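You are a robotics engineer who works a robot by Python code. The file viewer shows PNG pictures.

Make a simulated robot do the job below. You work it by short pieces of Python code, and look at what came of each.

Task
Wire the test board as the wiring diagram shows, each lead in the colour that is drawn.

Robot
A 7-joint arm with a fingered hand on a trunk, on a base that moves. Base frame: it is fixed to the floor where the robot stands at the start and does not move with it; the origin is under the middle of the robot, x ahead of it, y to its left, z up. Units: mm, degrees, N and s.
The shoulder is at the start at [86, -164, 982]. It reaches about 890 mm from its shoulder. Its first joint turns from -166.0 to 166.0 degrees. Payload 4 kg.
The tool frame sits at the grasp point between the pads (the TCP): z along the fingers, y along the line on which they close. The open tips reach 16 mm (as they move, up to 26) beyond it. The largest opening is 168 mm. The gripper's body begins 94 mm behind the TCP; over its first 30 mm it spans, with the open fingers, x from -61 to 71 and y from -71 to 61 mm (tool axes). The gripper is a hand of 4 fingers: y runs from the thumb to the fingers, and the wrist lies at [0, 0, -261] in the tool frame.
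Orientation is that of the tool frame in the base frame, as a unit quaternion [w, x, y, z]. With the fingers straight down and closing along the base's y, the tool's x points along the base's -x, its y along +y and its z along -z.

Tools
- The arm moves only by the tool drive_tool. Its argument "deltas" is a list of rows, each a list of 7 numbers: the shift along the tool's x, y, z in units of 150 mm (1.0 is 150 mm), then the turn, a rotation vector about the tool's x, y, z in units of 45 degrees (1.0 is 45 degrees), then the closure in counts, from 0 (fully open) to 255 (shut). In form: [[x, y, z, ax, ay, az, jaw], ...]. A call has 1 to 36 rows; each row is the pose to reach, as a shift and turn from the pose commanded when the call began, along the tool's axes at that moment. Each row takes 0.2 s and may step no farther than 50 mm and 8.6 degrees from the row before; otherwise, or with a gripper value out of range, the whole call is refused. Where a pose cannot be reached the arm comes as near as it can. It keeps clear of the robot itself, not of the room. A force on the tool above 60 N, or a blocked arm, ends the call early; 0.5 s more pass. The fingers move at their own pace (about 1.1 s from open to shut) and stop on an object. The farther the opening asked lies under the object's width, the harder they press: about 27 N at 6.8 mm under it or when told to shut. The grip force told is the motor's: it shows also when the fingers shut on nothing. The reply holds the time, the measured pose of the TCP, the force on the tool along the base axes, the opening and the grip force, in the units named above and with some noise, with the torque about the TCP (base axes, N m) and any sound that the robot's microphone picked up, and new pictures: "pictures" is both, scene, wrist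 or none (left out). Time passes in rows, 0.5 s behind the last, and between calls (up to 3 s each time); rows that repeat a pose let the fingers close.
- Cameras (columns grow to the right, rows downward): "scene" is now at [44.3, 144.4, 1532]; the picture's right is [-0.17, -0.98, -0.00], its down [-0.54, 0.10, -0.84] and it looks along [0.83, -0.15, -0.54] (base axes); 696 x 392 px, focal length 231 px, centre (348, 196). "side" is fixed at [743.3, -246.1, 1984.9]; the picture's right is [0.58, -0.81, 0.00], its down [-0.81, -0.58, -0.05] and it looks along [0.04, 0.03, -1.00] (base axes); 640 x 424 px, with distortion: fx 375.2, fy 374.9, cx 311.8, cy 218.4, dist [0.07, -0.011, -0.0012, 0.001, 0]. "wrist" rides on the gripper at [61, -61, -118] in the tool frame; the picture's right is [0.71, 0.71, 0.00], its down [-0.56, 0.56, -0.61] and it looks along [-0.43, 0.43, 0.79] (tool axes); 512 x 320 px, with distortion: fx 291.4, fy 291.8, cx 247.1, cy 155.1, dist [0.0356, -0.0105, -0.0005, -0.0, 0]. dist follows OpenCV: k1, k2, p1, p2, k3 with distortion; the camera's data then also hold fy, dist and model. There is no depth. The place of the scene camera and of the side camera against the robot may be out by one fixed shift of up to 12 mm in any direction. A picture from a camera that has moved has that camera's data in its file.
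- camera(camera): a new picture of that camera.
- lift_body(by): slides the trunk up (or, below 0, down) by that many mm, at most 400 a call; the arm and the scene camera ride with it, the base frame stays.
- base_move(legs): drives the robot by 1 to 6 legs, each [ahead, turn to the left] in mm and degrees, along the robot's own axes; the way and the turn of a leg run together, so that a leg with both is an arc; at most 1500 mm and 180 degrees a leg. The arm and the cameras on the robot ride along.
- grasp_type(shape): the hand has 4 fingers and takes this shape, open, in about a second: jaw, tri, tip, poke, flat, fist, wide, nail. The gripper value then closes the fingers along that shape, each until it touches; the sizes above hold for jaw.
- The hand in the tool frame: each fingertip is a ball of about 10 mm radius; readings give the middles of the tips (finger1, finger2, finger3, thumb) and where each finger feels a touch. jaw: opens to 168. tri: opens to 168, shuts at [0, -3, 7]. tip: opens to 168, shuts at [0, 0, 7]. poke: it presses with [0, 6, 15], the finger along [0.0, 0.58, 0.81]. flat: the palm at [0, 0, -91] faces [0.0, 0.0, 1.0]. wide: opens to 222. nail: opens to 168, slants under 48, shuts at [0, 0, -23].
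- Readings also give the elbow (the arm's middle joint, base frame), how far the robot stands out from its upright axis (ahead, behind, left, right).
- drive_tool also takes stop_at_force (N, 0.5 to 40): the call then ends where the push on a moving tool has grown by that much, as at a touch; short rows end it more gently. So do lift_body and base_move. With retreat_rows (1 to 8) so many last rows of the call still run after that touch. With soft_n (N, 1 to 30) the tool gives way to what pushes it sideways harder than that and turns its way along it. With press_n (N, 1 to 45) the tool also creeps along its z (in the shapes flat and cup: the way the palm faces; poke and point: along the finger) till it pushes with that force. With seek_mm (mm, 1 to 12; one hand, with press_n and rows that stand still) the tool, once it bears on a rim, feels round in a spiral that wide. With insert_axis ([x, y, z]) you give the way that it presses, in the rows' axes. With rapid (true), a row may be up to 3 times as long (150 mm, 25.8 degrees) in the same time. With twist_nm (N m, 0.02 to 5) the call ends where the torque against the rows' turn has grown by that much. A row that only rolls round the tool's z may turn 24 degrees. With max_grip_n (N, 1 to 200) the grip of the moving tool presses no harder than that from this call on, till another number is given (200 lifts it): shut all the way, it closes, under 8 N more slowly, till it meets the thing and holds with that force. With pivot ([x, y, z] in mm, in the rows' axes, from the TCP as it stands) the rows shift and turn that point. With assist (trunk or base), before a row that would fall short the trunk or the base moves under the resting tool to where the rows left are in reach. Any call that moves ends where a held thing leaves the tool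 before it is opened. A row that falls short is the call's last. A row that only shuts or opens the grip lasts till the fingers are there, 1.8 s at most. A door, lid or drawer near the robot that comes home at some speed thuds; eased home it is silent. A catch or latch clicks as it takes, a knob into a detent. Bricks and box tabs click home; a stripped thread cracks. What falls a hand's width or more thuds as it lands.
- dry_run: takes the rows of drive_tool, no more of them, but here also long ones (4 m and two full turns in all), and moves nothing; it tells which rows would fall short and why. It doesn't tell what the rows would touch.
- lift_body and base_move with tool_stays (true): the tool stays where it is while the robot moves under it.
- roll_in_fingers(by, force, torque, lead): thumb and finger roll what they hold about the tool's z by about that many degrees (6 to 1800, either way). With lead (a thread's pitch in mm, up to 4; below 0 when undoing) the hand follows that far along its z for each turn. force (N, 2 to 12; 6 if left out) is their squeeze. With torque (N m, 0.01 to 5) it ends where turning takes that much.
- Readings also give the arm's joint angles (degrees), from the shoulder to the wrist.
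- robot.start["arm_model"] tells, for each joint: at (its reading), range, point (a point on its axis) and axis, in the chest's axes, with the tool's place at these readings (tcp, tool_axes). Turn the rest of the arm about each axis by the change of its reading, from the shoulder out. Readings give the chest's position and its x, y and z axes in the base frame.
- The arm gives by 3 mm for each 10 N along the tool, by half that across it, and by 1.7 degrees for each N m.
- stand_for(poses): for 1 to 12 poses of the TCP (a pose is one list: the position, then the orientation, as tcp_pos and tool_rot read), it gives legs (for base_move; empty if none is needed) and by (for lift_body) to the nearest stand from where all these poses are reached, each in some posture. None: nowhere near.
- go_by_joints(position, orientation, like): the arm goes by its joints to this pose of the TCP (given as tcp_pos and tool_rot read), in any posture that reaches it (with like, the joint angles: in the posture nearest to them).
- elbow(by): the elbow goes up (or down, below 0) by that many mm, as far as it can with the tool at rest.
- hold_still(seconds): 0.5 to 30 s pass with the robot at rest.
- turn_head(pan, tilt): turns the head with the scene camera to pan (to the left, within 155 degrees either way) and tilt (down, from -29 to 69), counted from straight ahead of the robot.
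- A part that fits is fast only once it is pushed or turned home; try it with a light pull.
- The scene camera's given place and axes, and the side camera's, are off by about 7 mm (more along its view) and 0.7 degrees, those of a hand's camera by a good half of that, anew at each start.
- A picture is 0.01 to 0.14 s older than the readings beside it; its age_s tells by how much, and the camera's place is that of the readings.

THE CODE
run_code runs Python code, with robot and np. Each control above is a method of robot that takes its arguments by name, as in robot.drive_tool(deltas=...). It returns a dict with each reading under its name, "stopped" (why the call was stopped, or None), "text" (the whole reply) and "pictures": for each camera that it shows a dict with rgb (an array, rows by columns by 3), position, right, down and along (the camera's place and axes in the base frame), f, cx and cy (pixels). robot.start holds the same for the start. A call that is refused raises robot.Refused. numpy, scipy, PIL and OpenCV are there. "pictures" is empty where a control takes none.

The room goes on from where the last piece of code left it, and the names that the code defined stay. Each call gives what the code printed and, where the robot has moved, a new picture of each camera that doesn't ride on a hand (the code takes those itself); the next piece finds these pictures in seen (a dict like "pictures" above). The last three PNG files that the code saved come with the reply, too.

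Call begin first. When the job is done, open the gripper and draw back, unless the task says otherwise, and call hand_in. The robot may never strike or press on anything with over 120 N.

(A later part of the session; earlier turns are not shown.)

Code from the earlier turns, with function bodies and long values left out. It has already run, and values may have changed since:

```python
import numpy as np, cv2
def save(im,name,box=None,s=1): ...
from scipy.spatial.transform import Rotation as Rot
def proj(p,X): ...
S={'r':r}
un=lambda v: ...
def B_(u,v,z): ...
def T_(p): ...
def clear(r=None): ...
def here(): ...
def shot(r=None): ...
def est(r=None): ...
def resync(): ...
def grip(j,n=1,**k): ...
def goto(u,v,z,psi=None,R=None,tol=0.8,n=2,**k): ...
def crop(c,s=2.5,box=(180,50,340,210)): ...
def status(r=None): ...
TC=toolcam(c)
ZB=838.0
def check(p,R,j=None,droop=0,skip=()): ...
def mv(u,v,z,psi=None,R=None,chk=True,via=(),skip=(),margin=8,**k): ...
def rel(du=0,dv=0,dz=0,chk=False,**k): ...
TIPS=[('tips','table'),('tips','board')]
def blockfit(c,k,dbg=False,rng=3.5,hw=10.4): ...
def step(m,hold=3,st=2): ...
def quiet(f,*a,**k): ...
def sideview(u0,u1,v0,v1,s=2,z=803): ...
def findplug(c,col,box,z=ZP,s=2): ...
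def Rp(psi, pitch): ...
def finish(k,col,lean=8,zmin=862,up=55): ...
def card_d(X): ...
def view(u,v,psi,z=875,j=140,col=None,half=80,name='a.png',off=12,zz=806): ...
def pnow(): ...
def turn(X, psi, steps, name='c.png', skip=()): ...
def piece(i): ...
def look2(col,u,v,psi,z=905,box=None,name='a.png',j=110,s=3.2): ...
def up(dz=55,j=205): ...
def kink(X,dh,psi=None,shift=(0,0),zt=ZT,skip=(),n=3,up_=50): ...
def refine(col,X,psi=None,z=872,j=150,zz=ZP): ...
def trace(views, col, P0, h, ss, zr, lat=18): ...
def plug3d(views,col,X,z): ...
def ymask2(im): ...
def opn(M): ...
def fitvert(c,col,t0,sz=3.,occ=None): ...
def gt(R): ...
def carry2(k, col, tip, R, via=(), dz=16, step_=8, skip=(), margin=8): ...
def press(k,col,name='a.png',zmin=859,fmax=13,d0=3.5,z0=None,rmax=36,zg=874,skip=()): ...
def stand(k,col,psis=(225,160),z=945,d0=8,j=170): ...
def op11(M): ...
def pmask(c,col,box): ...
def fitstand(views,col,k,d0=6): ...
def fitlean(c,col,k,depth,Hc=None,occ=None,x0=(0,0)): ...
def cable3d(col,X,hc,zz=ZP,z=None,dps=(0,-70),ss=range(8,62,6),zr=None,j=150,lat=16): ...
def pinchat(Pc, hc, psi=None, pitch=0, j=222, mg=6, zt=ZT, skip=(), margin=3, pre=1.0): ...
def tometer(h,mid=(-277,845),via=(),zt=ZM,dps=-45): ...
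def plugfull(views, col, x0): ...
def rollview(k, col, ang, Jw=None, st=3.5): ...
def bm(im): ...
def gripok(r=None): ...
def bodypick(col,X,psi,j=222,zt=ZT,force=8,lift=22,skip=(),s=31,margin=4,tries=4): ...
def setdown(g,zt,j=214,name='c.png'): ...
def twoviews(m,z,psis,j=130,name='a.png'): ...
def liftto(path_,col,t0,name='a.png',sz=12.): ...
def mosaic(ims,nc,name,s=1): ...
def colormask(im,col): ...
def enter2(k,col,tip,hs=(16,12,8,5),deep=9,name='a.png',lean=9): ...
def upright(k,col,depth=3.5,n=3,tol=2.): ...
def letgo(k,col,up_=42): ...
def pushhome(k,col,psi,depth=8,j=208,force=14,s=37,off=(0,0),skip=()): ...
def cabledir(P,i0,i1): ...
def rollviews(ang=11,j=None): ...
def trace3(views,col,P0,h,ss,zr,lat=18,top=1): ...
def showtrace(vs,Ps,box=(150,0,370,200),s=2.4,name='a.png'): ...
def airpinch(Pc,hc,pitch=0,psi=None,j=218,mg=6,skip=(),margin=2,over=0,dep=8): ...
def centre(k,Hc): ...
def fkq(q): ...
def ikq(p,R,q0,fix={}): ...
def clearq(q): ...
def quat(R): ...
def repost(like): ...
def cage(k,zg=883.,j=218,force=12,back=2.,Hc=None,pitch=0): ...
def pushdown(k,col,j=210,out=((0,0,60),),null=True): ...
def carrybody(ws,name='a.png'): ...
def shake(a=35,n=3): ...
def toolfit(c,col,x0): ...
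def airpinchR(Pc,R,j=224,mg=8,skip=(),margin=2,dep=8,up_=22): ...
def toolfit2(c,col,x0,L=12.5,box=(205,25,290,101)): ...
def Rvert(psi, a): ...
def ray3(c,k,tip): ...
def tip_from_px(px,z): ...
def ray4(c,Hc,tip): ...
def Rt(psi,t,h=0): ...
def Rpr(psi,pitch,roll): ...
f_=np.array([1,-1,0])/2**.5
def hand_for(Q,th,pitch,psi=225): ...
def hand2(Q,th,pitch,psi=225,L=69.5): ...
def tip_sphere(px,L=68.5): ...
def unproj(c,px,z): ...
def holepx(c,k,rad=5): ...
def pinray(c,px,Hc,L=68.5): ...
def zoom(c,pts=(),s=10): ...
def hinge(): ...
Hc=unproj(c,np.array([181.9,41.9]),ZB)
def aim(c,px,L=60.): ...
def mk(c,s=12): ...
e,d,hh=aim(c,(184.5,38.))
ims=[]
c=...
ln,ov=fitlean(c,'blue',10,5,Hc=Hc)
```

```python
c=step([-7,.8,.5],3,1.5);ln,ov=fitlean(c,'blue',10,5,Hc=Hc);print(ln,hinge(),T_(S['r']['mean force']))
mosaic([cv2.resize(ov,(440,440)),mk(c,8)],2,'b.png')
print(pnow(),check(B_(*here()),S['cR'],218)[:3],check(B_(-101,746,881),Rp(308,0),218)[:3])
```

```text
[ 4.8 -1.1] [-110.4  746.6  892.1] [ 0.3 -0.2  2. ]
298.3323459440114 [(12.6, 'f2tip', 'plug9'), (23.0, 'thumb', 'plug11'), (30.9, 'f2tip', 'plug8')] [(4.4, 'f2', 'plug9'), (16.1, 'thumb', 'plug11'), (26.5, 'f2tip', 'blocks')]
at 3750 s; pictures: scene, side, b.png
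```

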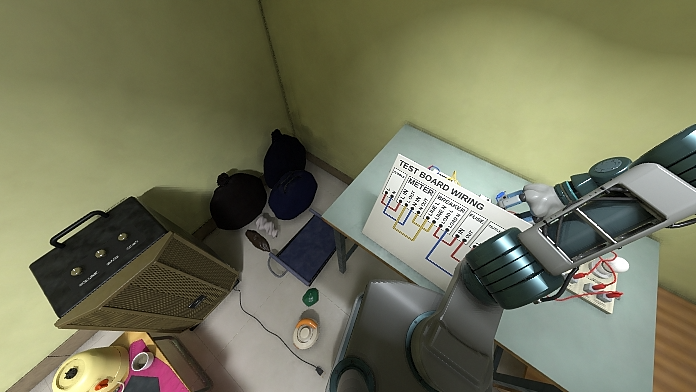

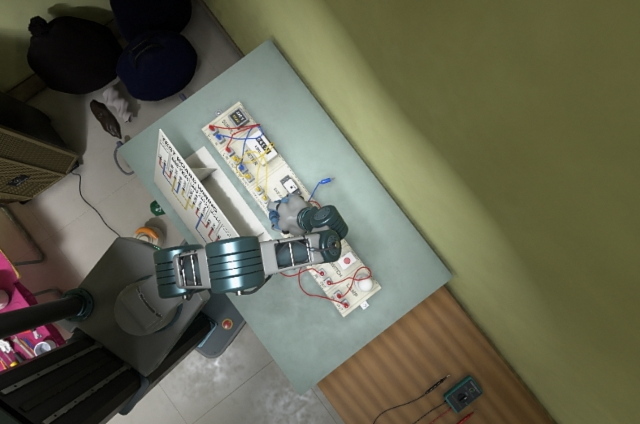

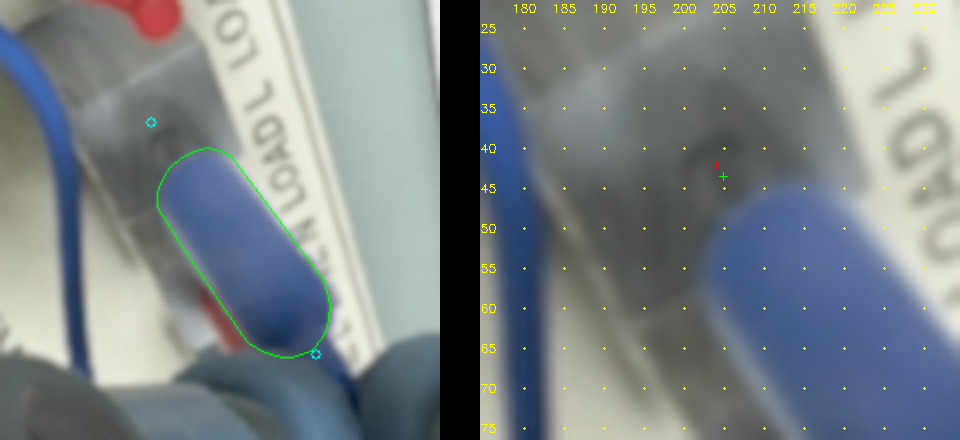

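```python
R0=S['cR'].copy();R1=Rp(306,0);rv=Rot.from_matrix(R0.T@R1).as_rotvec();Pv=12*f_+np.array([0,0,10.]);ims=[]
for f in (.2,.4,.6,.8,1.):
    Rm=R0@Rot.from_rotvec(rv*f).as_matrix();h0=B_(*here())+S['cR']@Pv
    r=mv(*T_(h0-Rm@Pv),R=Rm,step=2,ang=2,hold=3,pictures='wrist',chk=False);c=shot(r);F=T_(r['mean force']);ln,ov=fitlean(c,'blue',10,5,Hc=Hc)
    print(f,hinge(),F,ln)
    if np.hypot(*ln)>14: ims.append(ov);break
    m=np.r_[np.clip(-(ln-[2,0])*.7,-4,4),np.clip((F[2]-2)*.7,-1.5,1.5)]
    c=step(m,3,1.3);ln,ov=fitlean(c,'blue',10,5,Hc=Hc);print('   ',hinge(),T_(S['r']['mean force']),ln);ims.append(ov)
mosaic(ims,5,'a.png',1.2);save(crop(c,5,(190,10,300,130)),'b.png')
```

```text
0.2 [-111.   746.   891.5] [ 0.1 -0.1 -0.5] [5.4 0.6]
    [-113.9  746.3  889.5] [-0.1  0.1  0.7] [3.1 1.1]
0.4 [-113.5  745.6  890.4] [ 0.2 -0.3  0.1] [1.8 0.6]
    [-113.7  745.8  889. ] [-0.4  0.1  0.8] [3.4 1.2]
0.6 [-114.1  744.8  888. ] [-0.1  0.1 -0.3] [ 3.2 -0.1]
    [-114.9  744.   886.5] [-0.2  0.3  1.7] [ 2.7 -0.8]
0.8 [-114.6  745.3  886.3] [-0.3  0.1  0.7] [1.6 0.7]
    [-115.   743.9  885.9] [0.2 0.3 1.5] [ 1.1 -1. ]
1.0 [-114.6  744.   885.3] [-0.1 -0.   0.9] [ 0.3 -1.7]
    [-113.6  744.7  884.8] [-0.   0.   1.7] [ 2.9 -0.7]
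at 3763 s; pictures: scene, side, a.png, b.png
```

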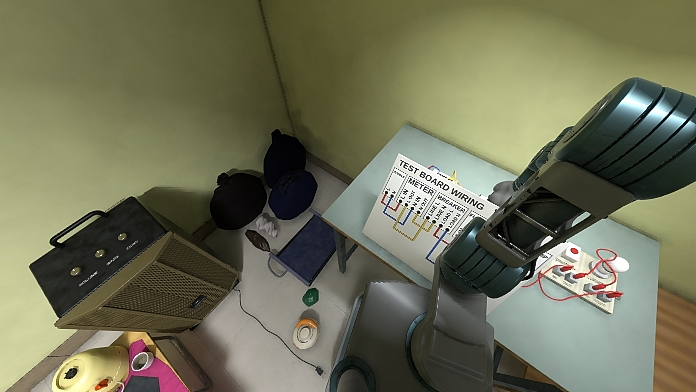

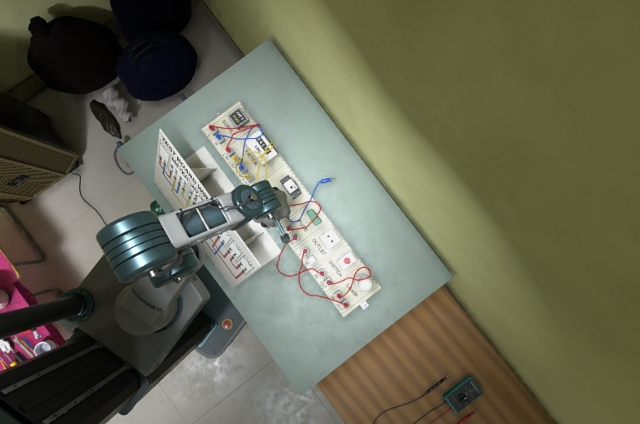

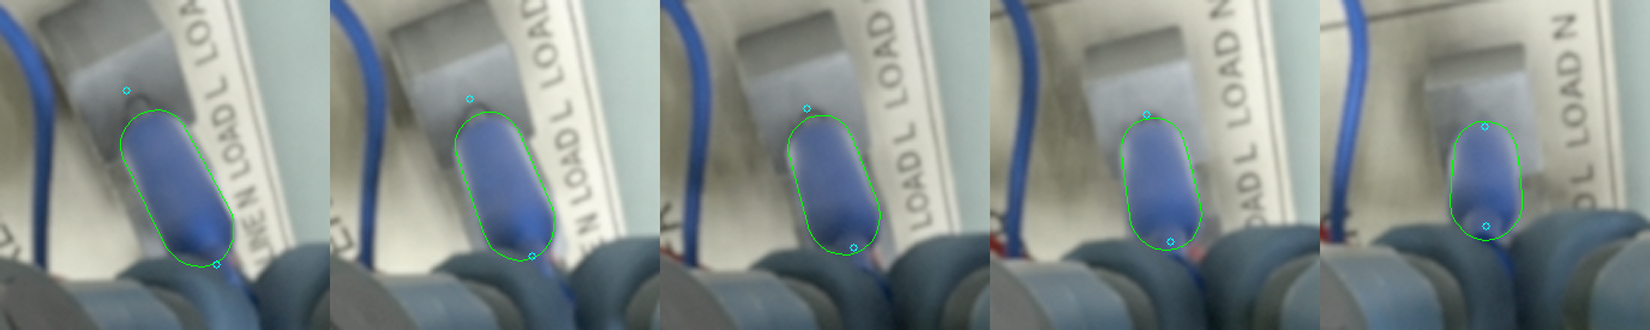

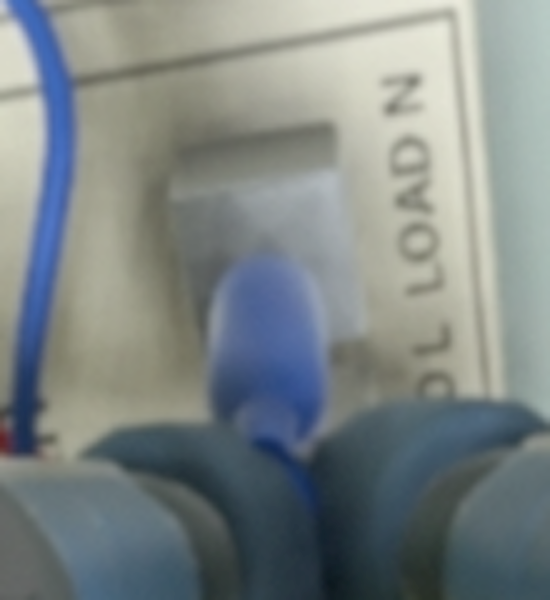

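```python
print(here(),est(),blockfit(c,10)[0],check(B_(*here()),S['cR'],218)[:2])
c=cage(10,Hc=np.array([-100.4,746.2]),pitch=0,back=.5,zg=881.)
save(crop(c,4,(150,20,350,220)),'a.png');print(clear(),S['r']['joint angles'])
```

```text
[-121.   747.3  891.9] [-120.5  745.8  893.8] [-99.7 746.5] [(-3.6, 'f2tip', 'plug9'), (17.0, 'f2tip', 'plug8')]
[(1.9, 'f2', 'plug9'), (16.5, 'thumb', 'plug11')] [(3.9, 'f2tip', 'plug9'), (19.5, 'thumbtip', 'plug11')]
at [-101.4  745.6  882.5] gap 4.3 grip 12.0 F [-0.2  0.2  0.4] tips [[13, 0, 7], [0, 13, 7], [-11, 0, 8], [-1, -13, 7]] touch [[5.7, 0.1, 6.5], [0.5, 7.1, 6.1], [-5.7, 0.6, 7.3], [-0.4, -5.2, 7.2]] 
[]
{'j2': 23, 'up': 100, 'fore': 74, 'hand': 36} [1.6, 25.4, 6.7, 138.5, 0.1, 35.1, -136.2]
at 3767 s; pictures: scene, side, a.png
```

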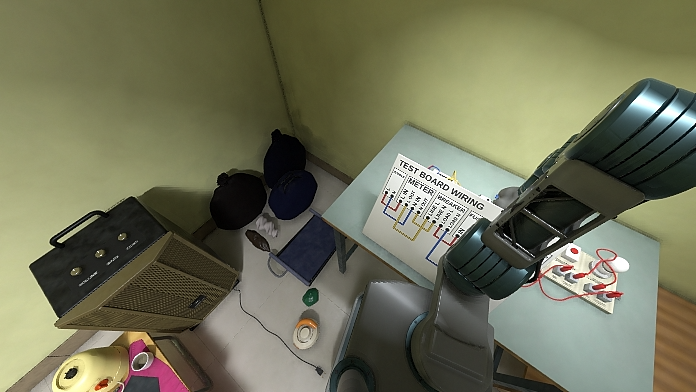

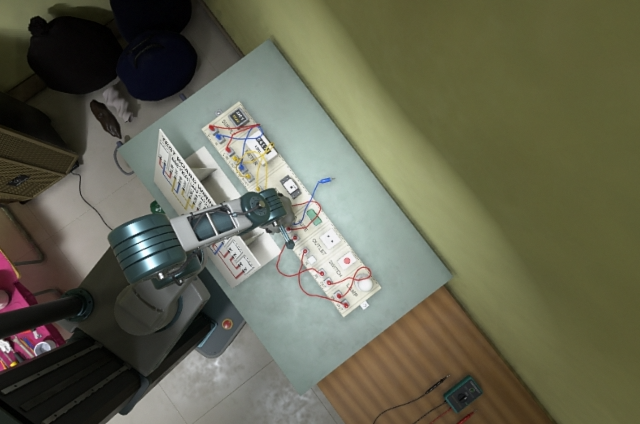

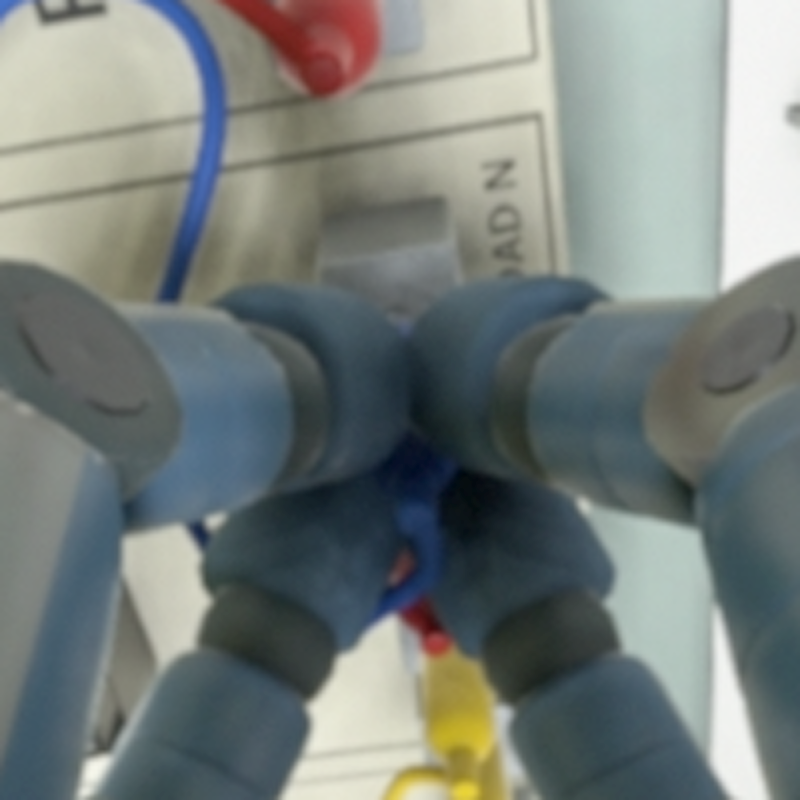

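```python
grip(255,2,max_grip_n=14)
p=here();r=mv(*p,R=Rp(313,0),step=3,ang=3,hold=2,chk=False);status()
ok=pushdown(10,'blue',j=212);print(ok,clear())
```

```text
at [-101.5  746.2  881.8] gap 4.0 grip 14.0 F [-0.5 -0.4  2.9] tips [[13, 0, 7], [0, 13, 7], [-11, 0, 8], [-1, -13, 7]] touch [[5.7, -0.2, 6.4], [-0.1, 7.4, 7.2], [-6.5, 0.2, 8.0], [-0.3, -5.3, 7.1]] 
z882 F-0,-1,2.6 | z878 F-0,-0,2.4 | z877 F0,-0,5.2 | z876 F1,-1,8.6 | z875 F0,-0,9.4 | z873 F0,-1,7.7 | z870 F0,-0,9.3 SNAP | z870 F1,0,14.2
up at [-101.1  747.7  931.7] None
True {'j2': 22, 'up': 98, 'fore': 110, 'hand': 37}
at 3782 s; pictures: scene, side, c.png
```

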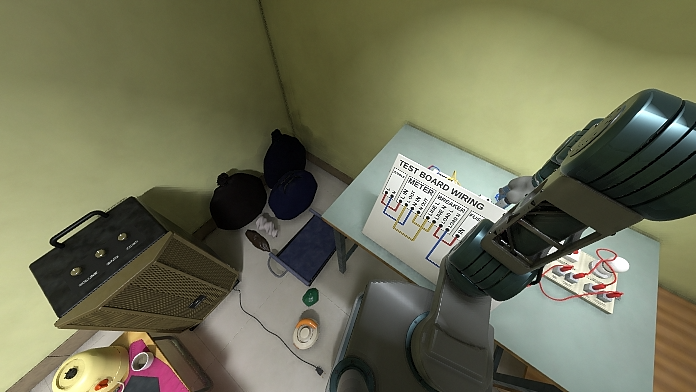

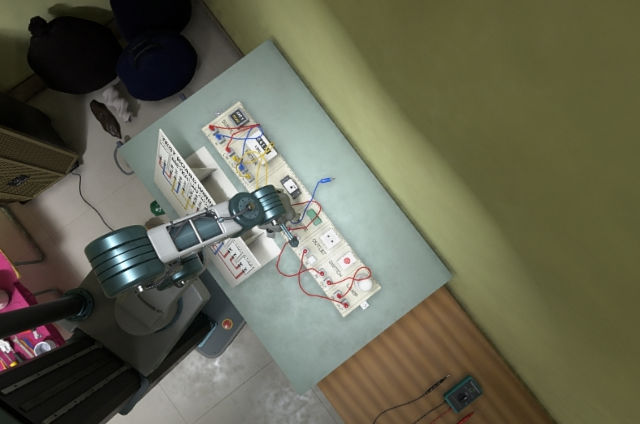

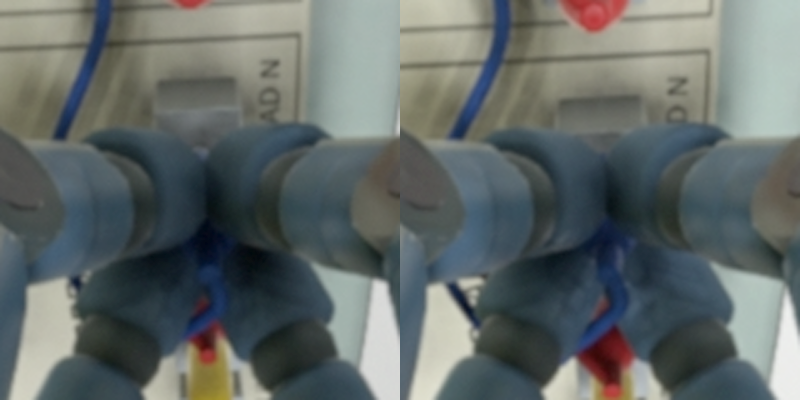

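```python
r=rel(dz=20,step=5,hold=1)
x=stand(10,'blue',psis=(313,280),z=950,d0=14);v1=S['vs']
r=mv(-80,840,960,250,j=120,step=15,hold=2,pictures='wrist');c1=shot(r)
r=mv(-85,900,950,180,j=120,step=15,hold=2,pictures='wrist');c2=shot(r)
r=mv(-250,900,1000,225,j=120,step=20);print(clear())
mosaic([v1[1]['rgb'],c1['rgb'],c2['rgb']],3,'a.png');save(sideview(-250,350,700,1080,2),'c.png')
```

```text
socket 10 lean at top u,v; depth; shift [ 2.1 -0.3 13.8 -0.4  0.5] 4.4
{'j2': 39, 'up': 111, 'fore': 190, 'hand': 190}
at 3792 s; pictures: scene, side, b.png, a.png, c.png
```

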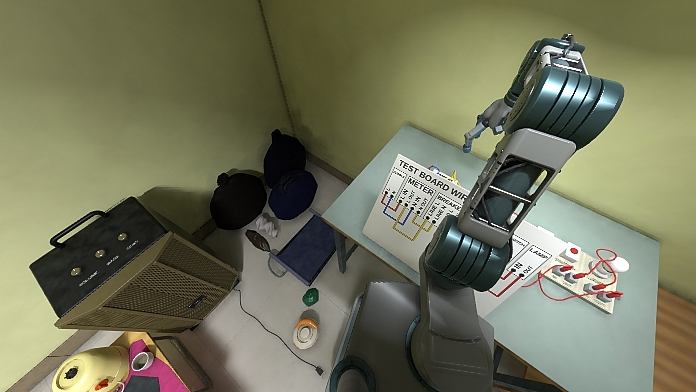

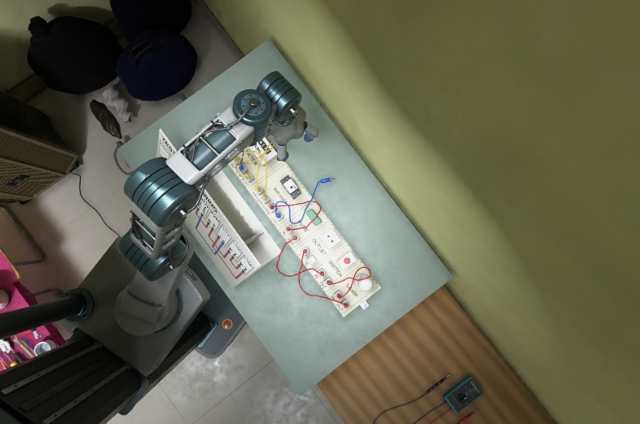

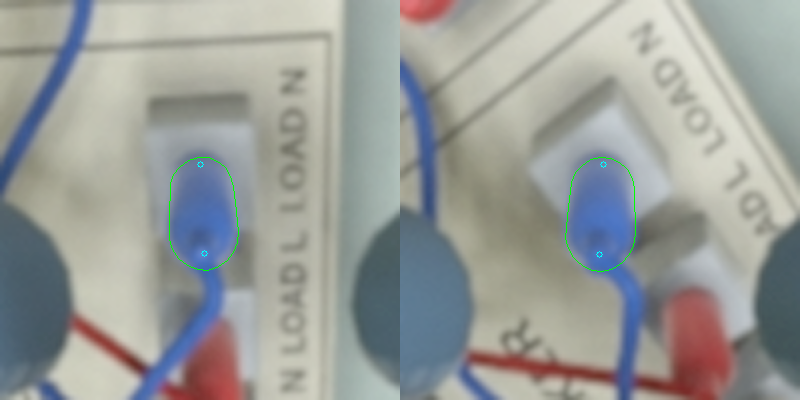

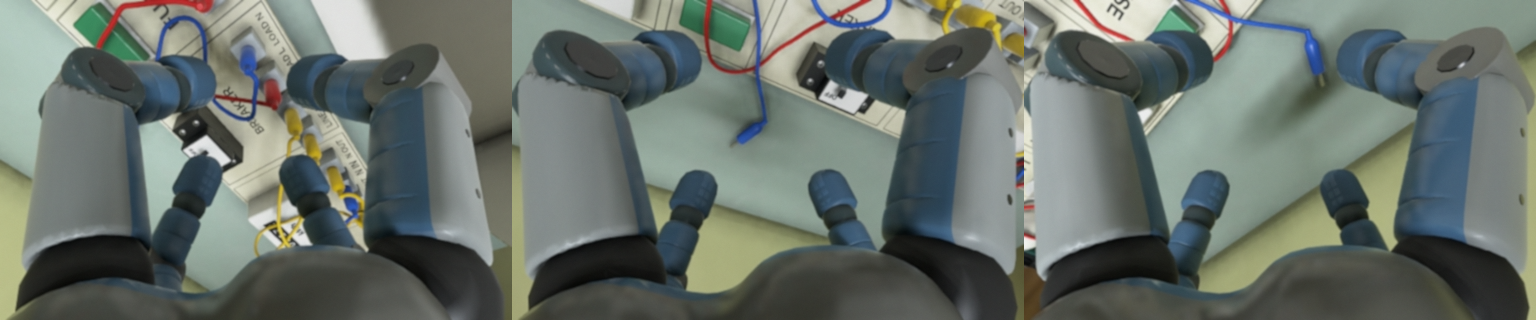

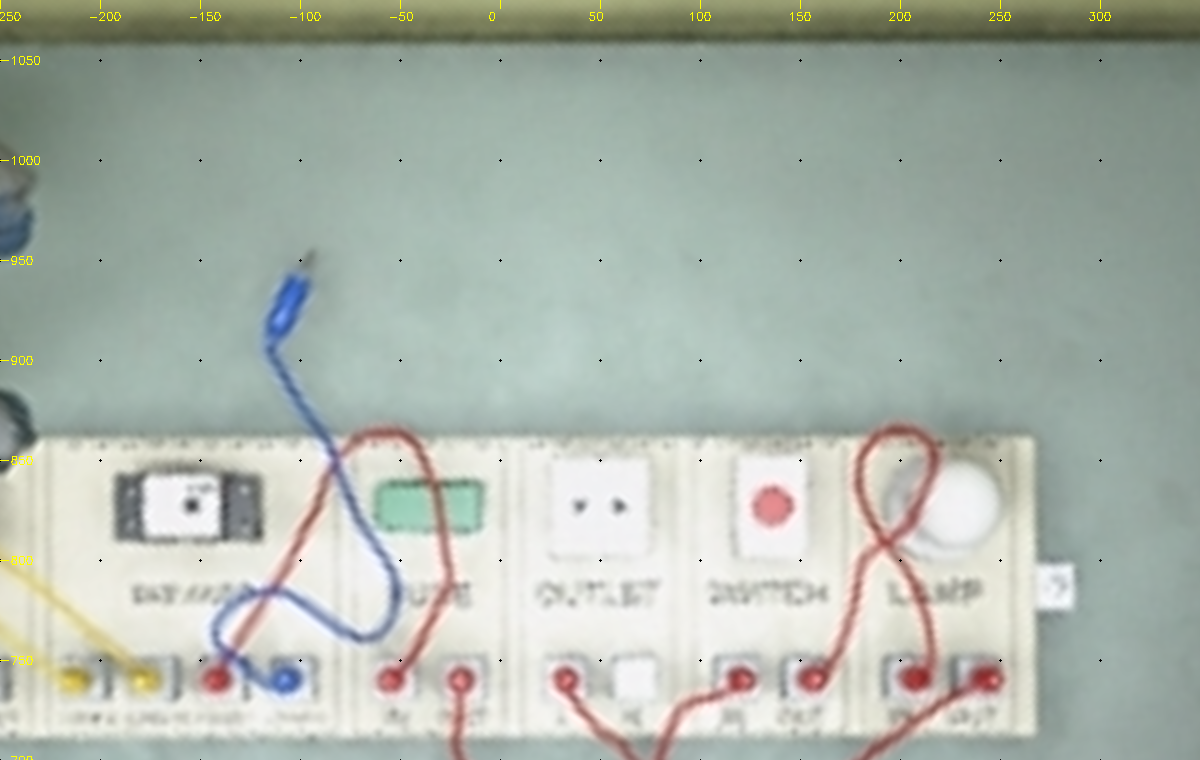

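```python
r=mv(-130,930,950,200,j=150,step=20)
vs=twoviews((-106,925),900,(160,200,260))
x,J=plugfull(vs,'blue',[-105,934,806,62,0])
P=trace3(vs,'blue',J[:2],120,range(5,71,7),(800,865),22);print(P.round(1))
```

```text
plug [-106.8  933.6  805.3   65.7   -0.7] joint [-117.9  908.9  804.9] tip [-94.4 960.9 805.7] 6.6
[[-113.5  905.7  804.7    0.8]
 [-110.   899.6  806.8    0.8]
 [-106.4  893.7  809.4    0.8]
 [-102.5  887.8  811.7    0.8]
 [ -98.3  882.1  811.9    0.6]
 [ -92.6  877.4  802.3    0. ]
 [ -91.   870.2  819.6    0.1]
 [   0.     0.     0.     0. ]
 [   0.     0.     0.     0. ]
 [   0.     0.     0.     0. ]]
at 3800 s; pictures: scene, side, a.png
```

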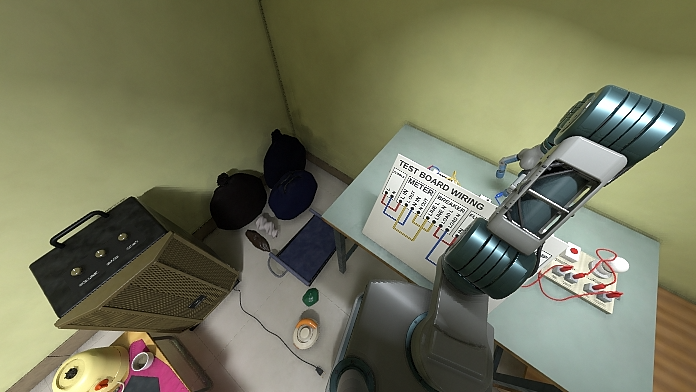

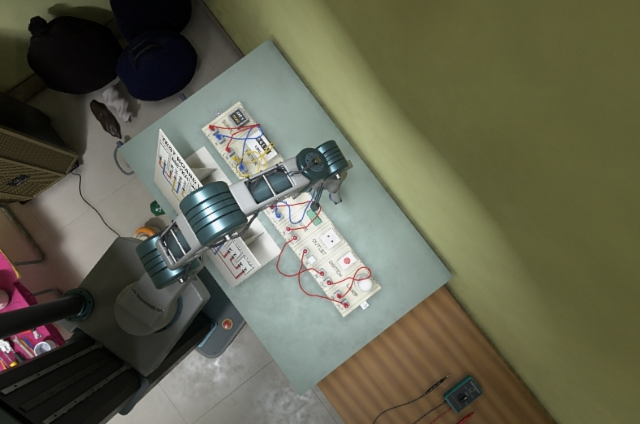

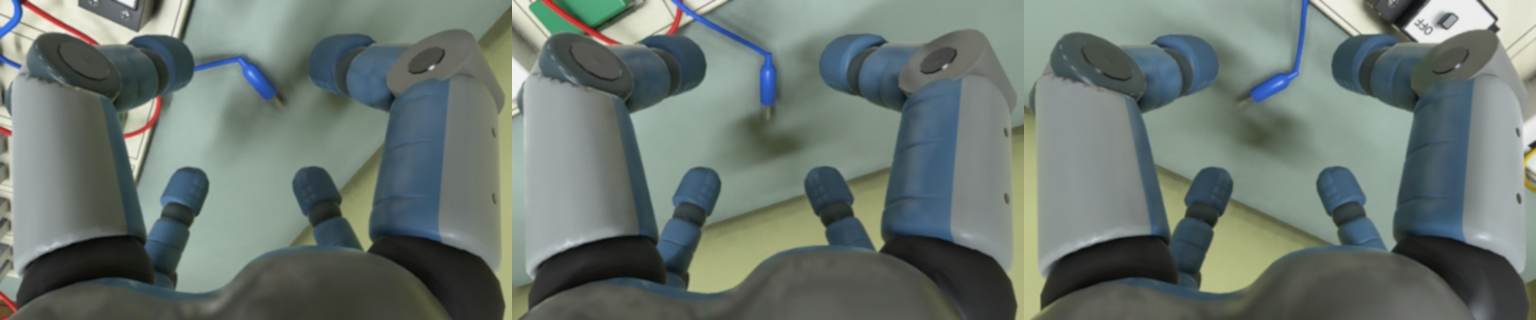

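```python
X=np.array([-106.8,933.6,65.7])
r=mv(-107,934,880,200.7,j=200,step=12)
c=bodypick('blue',X,200.7)
ok=carrybody([(-90,965,885,190),(0,975,900,155),(75,935,900,115),(85,885,895,75)]);save(sideview(-250,350,700,1080,2),'b.png')
```

```text
shut z819.2 [[15, 0, 3], [-1, 15, 4], [-15, 1, 5], [0, -14, 4]] 20.8 4.9
held: gap 19.7 [14.8, 15.3, 14.6, 14.1]
[-90.6 964.8 884.7] True [14.4, 14.2, 15.2, 14.3] 19.7 25
[  0.4 975.  899.1] True [15.7, 14.5, 14.3, 14.2] 19.7 22
[ 76.4 935.1 899.9] True [14.8, 14.7, 14.8, 13.0] 19.7 21
[ 85.2 885.7 895.9] True [15.5, 15.2, 14.6, 12.8] 19.7 29
at 3824 s; pictures: scene, side, a.png, b.png
```

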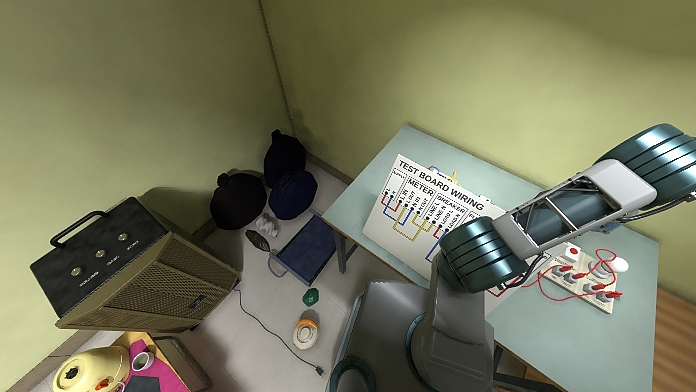

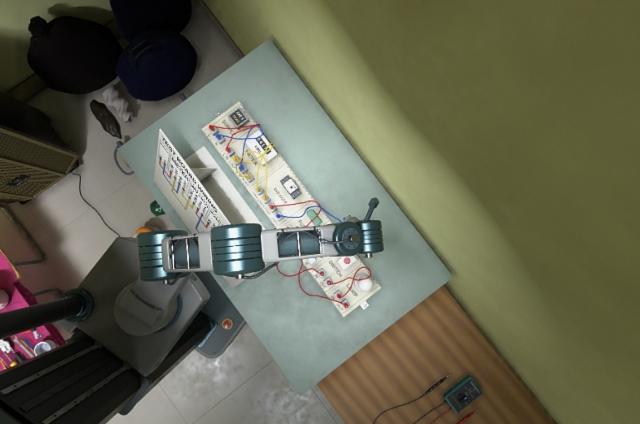

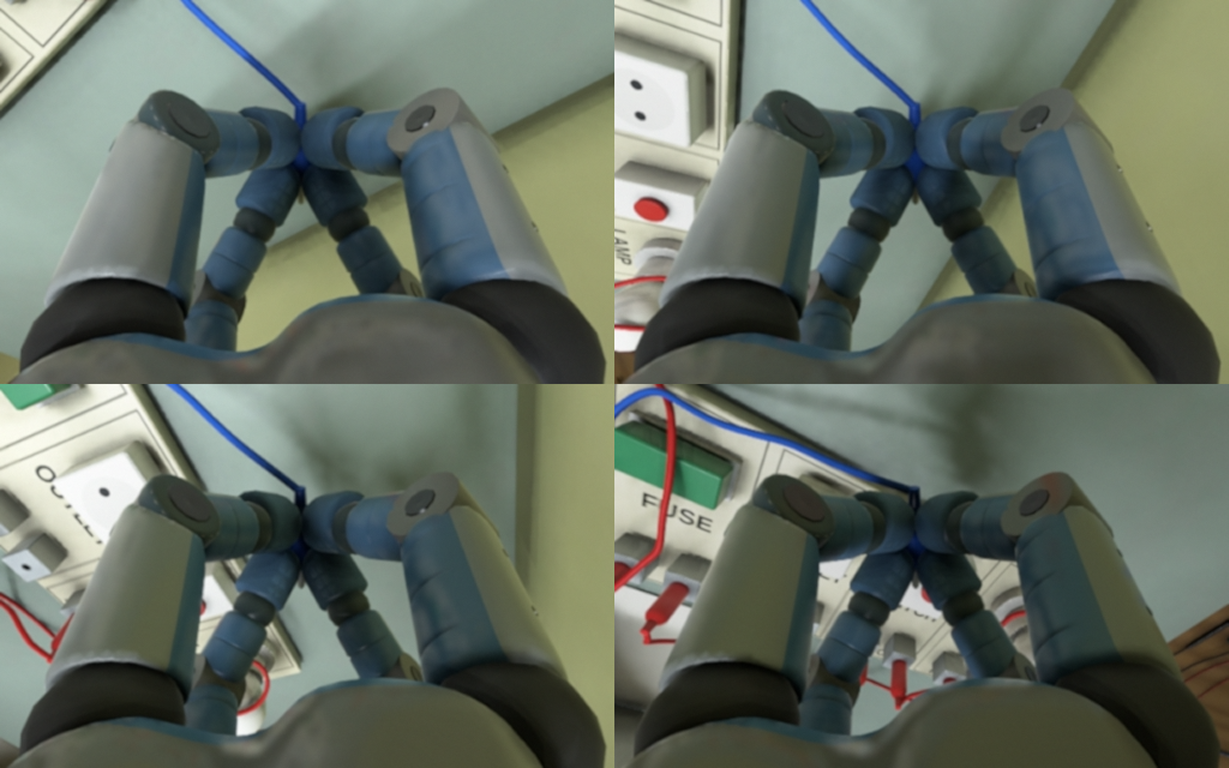

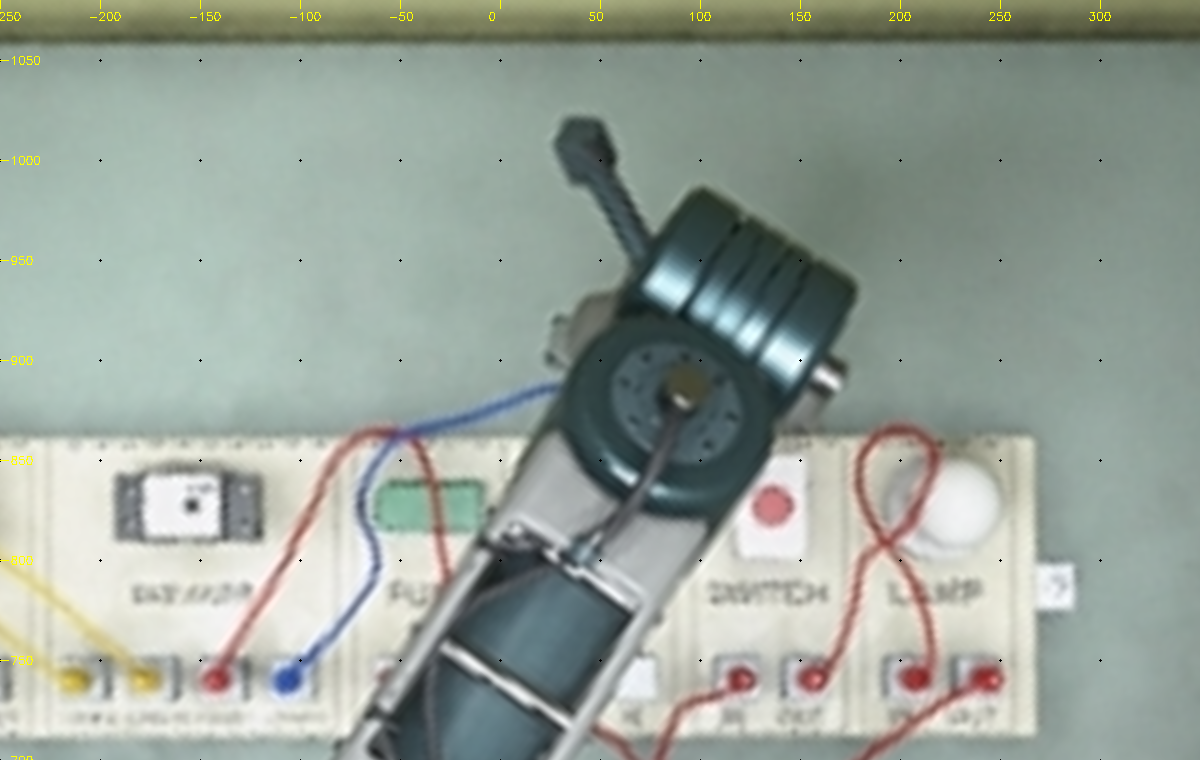

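```python
ok=carrybody([(55,855,885,78),(39.5,841.5,876,80)],'b.png');assert ok
r=goto(39.5,841.5,869,step=3,chk=False,tol=.6);r=quiet(mv,39.5,841.5,850.5,chk=False,step=3,stop_at_force=1.5,pictures='wrist');print(est(),bool(r['stopped']));ims=[shot(r)['rgb']]
r=grip(214,4,max_grip_n=200,pictures='wrist');ims.append(shot(r)['rgb']);r=rel(dz=45,step=6,hold=2,pictures='wrist');resync();ims.append(shot(r)['rgb']);mosaic(ims,3,'c.png',1)
r=mv(30,856,935,140,j=130,step=20)
vs=twoviews((22,858),925,(200,255,305))
x,J=plugfull(vs,'blue',[42,841,846,310,0])
P=trace3(vs,'blue',J[:2],355,range(5,46,5),(820,875),22);print(P.round(1))
```

```text
[ 55.  852.9 885.6] True [14.5, 15.0, 14.0, 12.8] 19.6 35
[ 39.8 841.1 876.1] True [13.9, 14.8, 15.4, 13.1] 19.6 38
[ 38.8 842.3 861.6] True
plug [ 42.2 839.7 844.8 302.7  -0.6] joint [ 27.6 862.4 844.5] tip [ 58.4 814.4 845.1] 12.9
[[ 22.6 861.6 844.    0.7]
 [ 17.6 862.9 842.8   0.6]
 [ 12.7 863.9 841.8   0.6]
 [  7.8 865.  840.9   0.6]
 [  2.8 865.9 840.1   0.5]
 [ -2.1 866.8 839.2   0.6]
 [ -7.  867.8 838.3   0.6]
 [-11.9 869.1 837.    0.6]
 [-16.8 870.5 835.7   0.6]]
at 3843 s; pictures: scene, side, b.png, c.png, a.png
```

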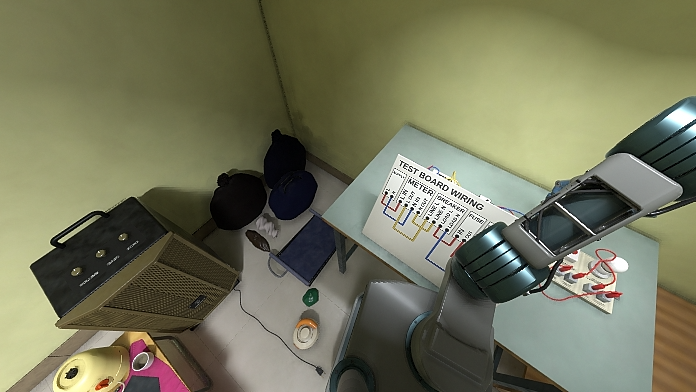

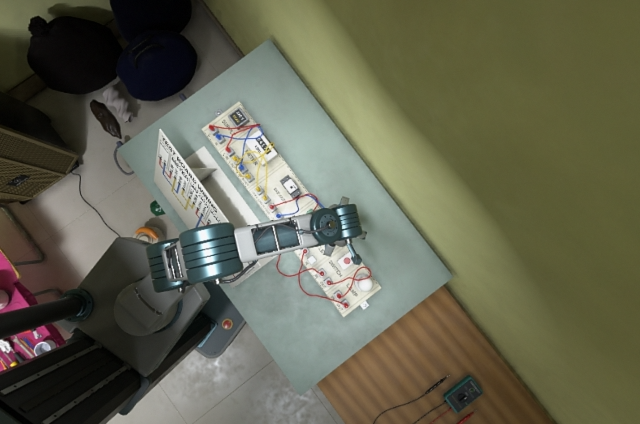

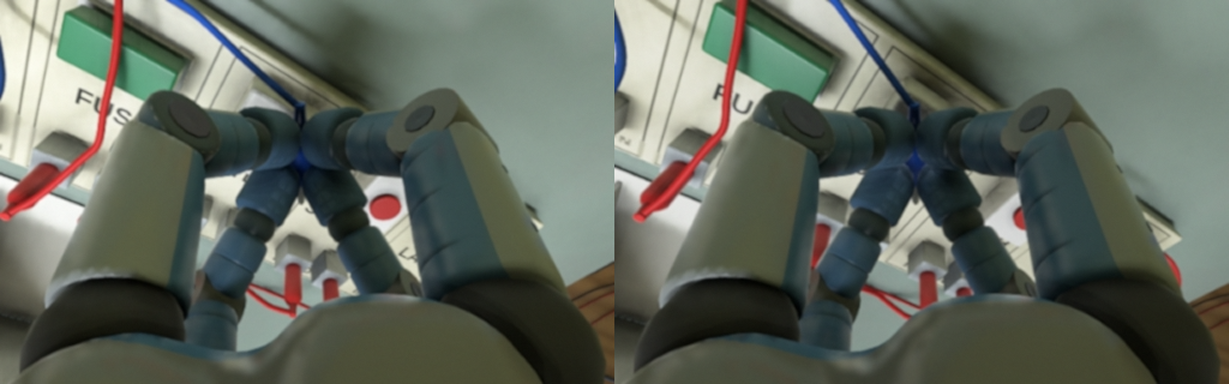

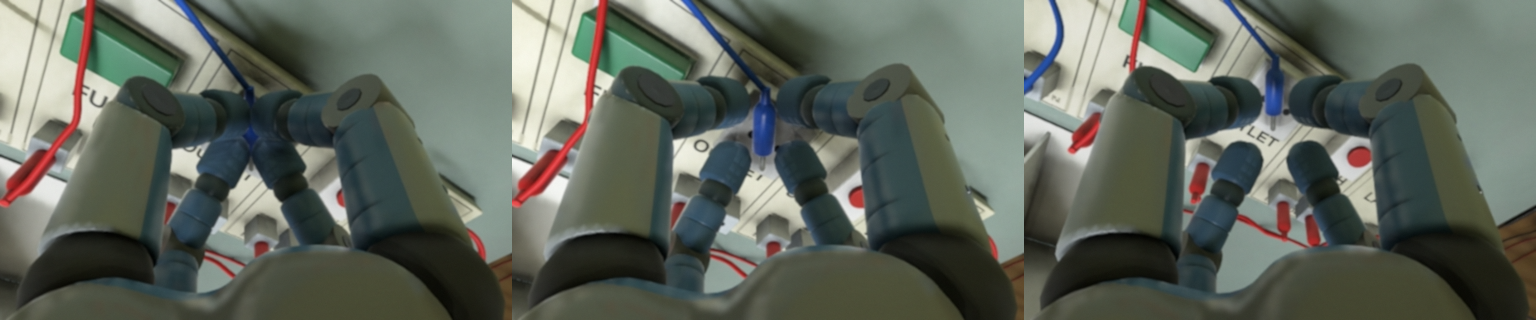

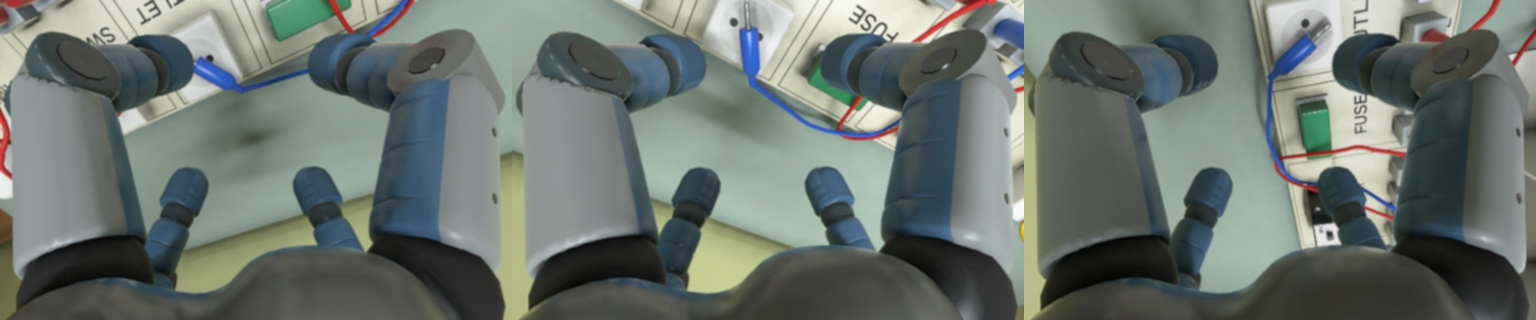

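```python
hc,pt=cabledir(P,2,6);print(hc,pt)
for w_ in (0,.5,1):
  Pc=P[3,:3]*(1-w_)+P[4,:3]*w_
  for pitch in (-10,-15):
    R=Rp(hc-45,pitch);t=Pc-8*T_(R[:,2]);print(w_,pitch,[check(B_(*t),R,j,0,TIPS)[0] for j in (226,234,245,255)])
showtrace(vs,[P],name='b.png')
```

```text
348.8350514338222 -9.654671092464394
0 -10 [(-2.9, 'f1tip', 'outlet'), (-1.8, 'f1tip', 'outlet'), (-0.2, 'f1tip', 'outlet'), (1.5, 'f1tip', 'outlet')]
0 -15 [(-2.0, 'f1tip', 'outlet'), (-1.1, 'f1tip', 'outlet'), (0.3, 'f1tip', 'outlet'), (1.9, 'f1tip', 'outlet')]
0.5 -10 [(-0.9, 'f1tip', 'outlet'), (0.3, 'f1tip', 'outlet'), (2.1, 'f1tip', 'outlet'), (3.9, 'f1tip', 'outlet')]
0.5 -15 [(-0.1, 'f1tip', 'outlet'), (0.9, 'f1tip', 'outlet'), (2.5, 'f1tip', 'outlet'), (4.2, 'f1tip', 'outlet')]
1 -10 [(1.2, 'f2', 'fuse'), (2.5, 'f2', 'fuse'), (4.4, 'f1tip', 'outlet'), (6.2, 'f2', 'fuse')]
1 -15 [(0.3, 'f2', 'fuse'), (1.8, 'f2', 'fuse'), (3.9, 'f2', 'fuse'), (5.8, 'f2', 'fuse')]
at 3843 s; pictures: b.png
```

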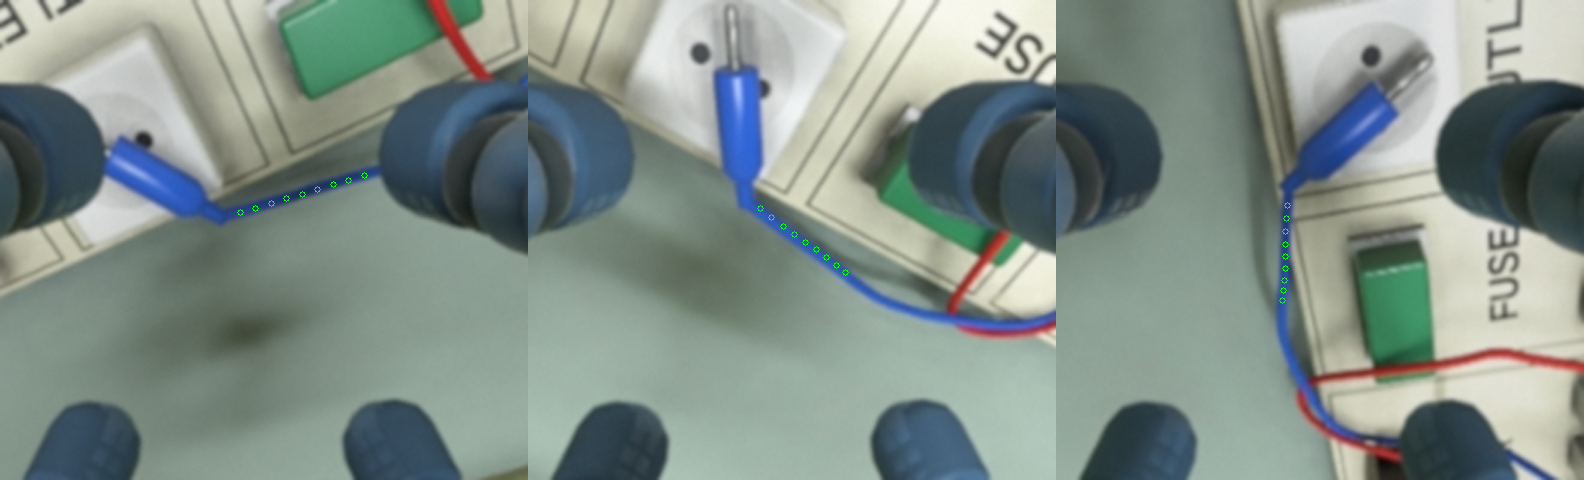

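```python
Pc=P[3,:3]*.3+P[4,:3]*.7
psi=airpinch(Pc,hc,-10,psi=hc-45,j=229,mg=8,margin=0);status();print(S['r']['joint angles'],clear())
tip=liftto([(6,864,862,303,-9),(14,858,885,300,-8),(22,850,907,296,-7),(28,846,928,292,-6)],'blue',[14,-14,68],sz=4);print(tip,S['r']['joint angles'],clear())
```

```text
[  3.  865.9 848.2] [(0.4, 'f1tip', 'outlet'), (1.6, 'f2', 'fuse')]
down at [  3.6 865.8 847.3] False None
  -> [  3.5 865.5 847.7]
at [  3.4 865.5 847.7] gap 0.4 grip 8.0 F [ 0.1 -0.2 -0. ] tips [[12, 0, 7], [0, 10, 7], [-11, 0, 8], [0, -12, 7]] touch None 
[2.6, 27.0, 35.9, 103.0, 13.2, 40.4, -145.3] {'j2': 25, 'up': 87, 'fore': 131, 'hand': 162}
tip [ 8.9 -7.7 70. ] world [ 42.9 838.6 859.7]
q [0.8 0.3] at [ 25.8 847.4 927.8]
[ 8.9 -7.7 70. ] [5.3, 30.4, 24.0, 102.6, 10.2, 53.5, -138.6] {'j2': 24, 'up': 99, 'fore': 160, 'hand': 143}
at 3860 s; pictures: scene, side, a.png
```

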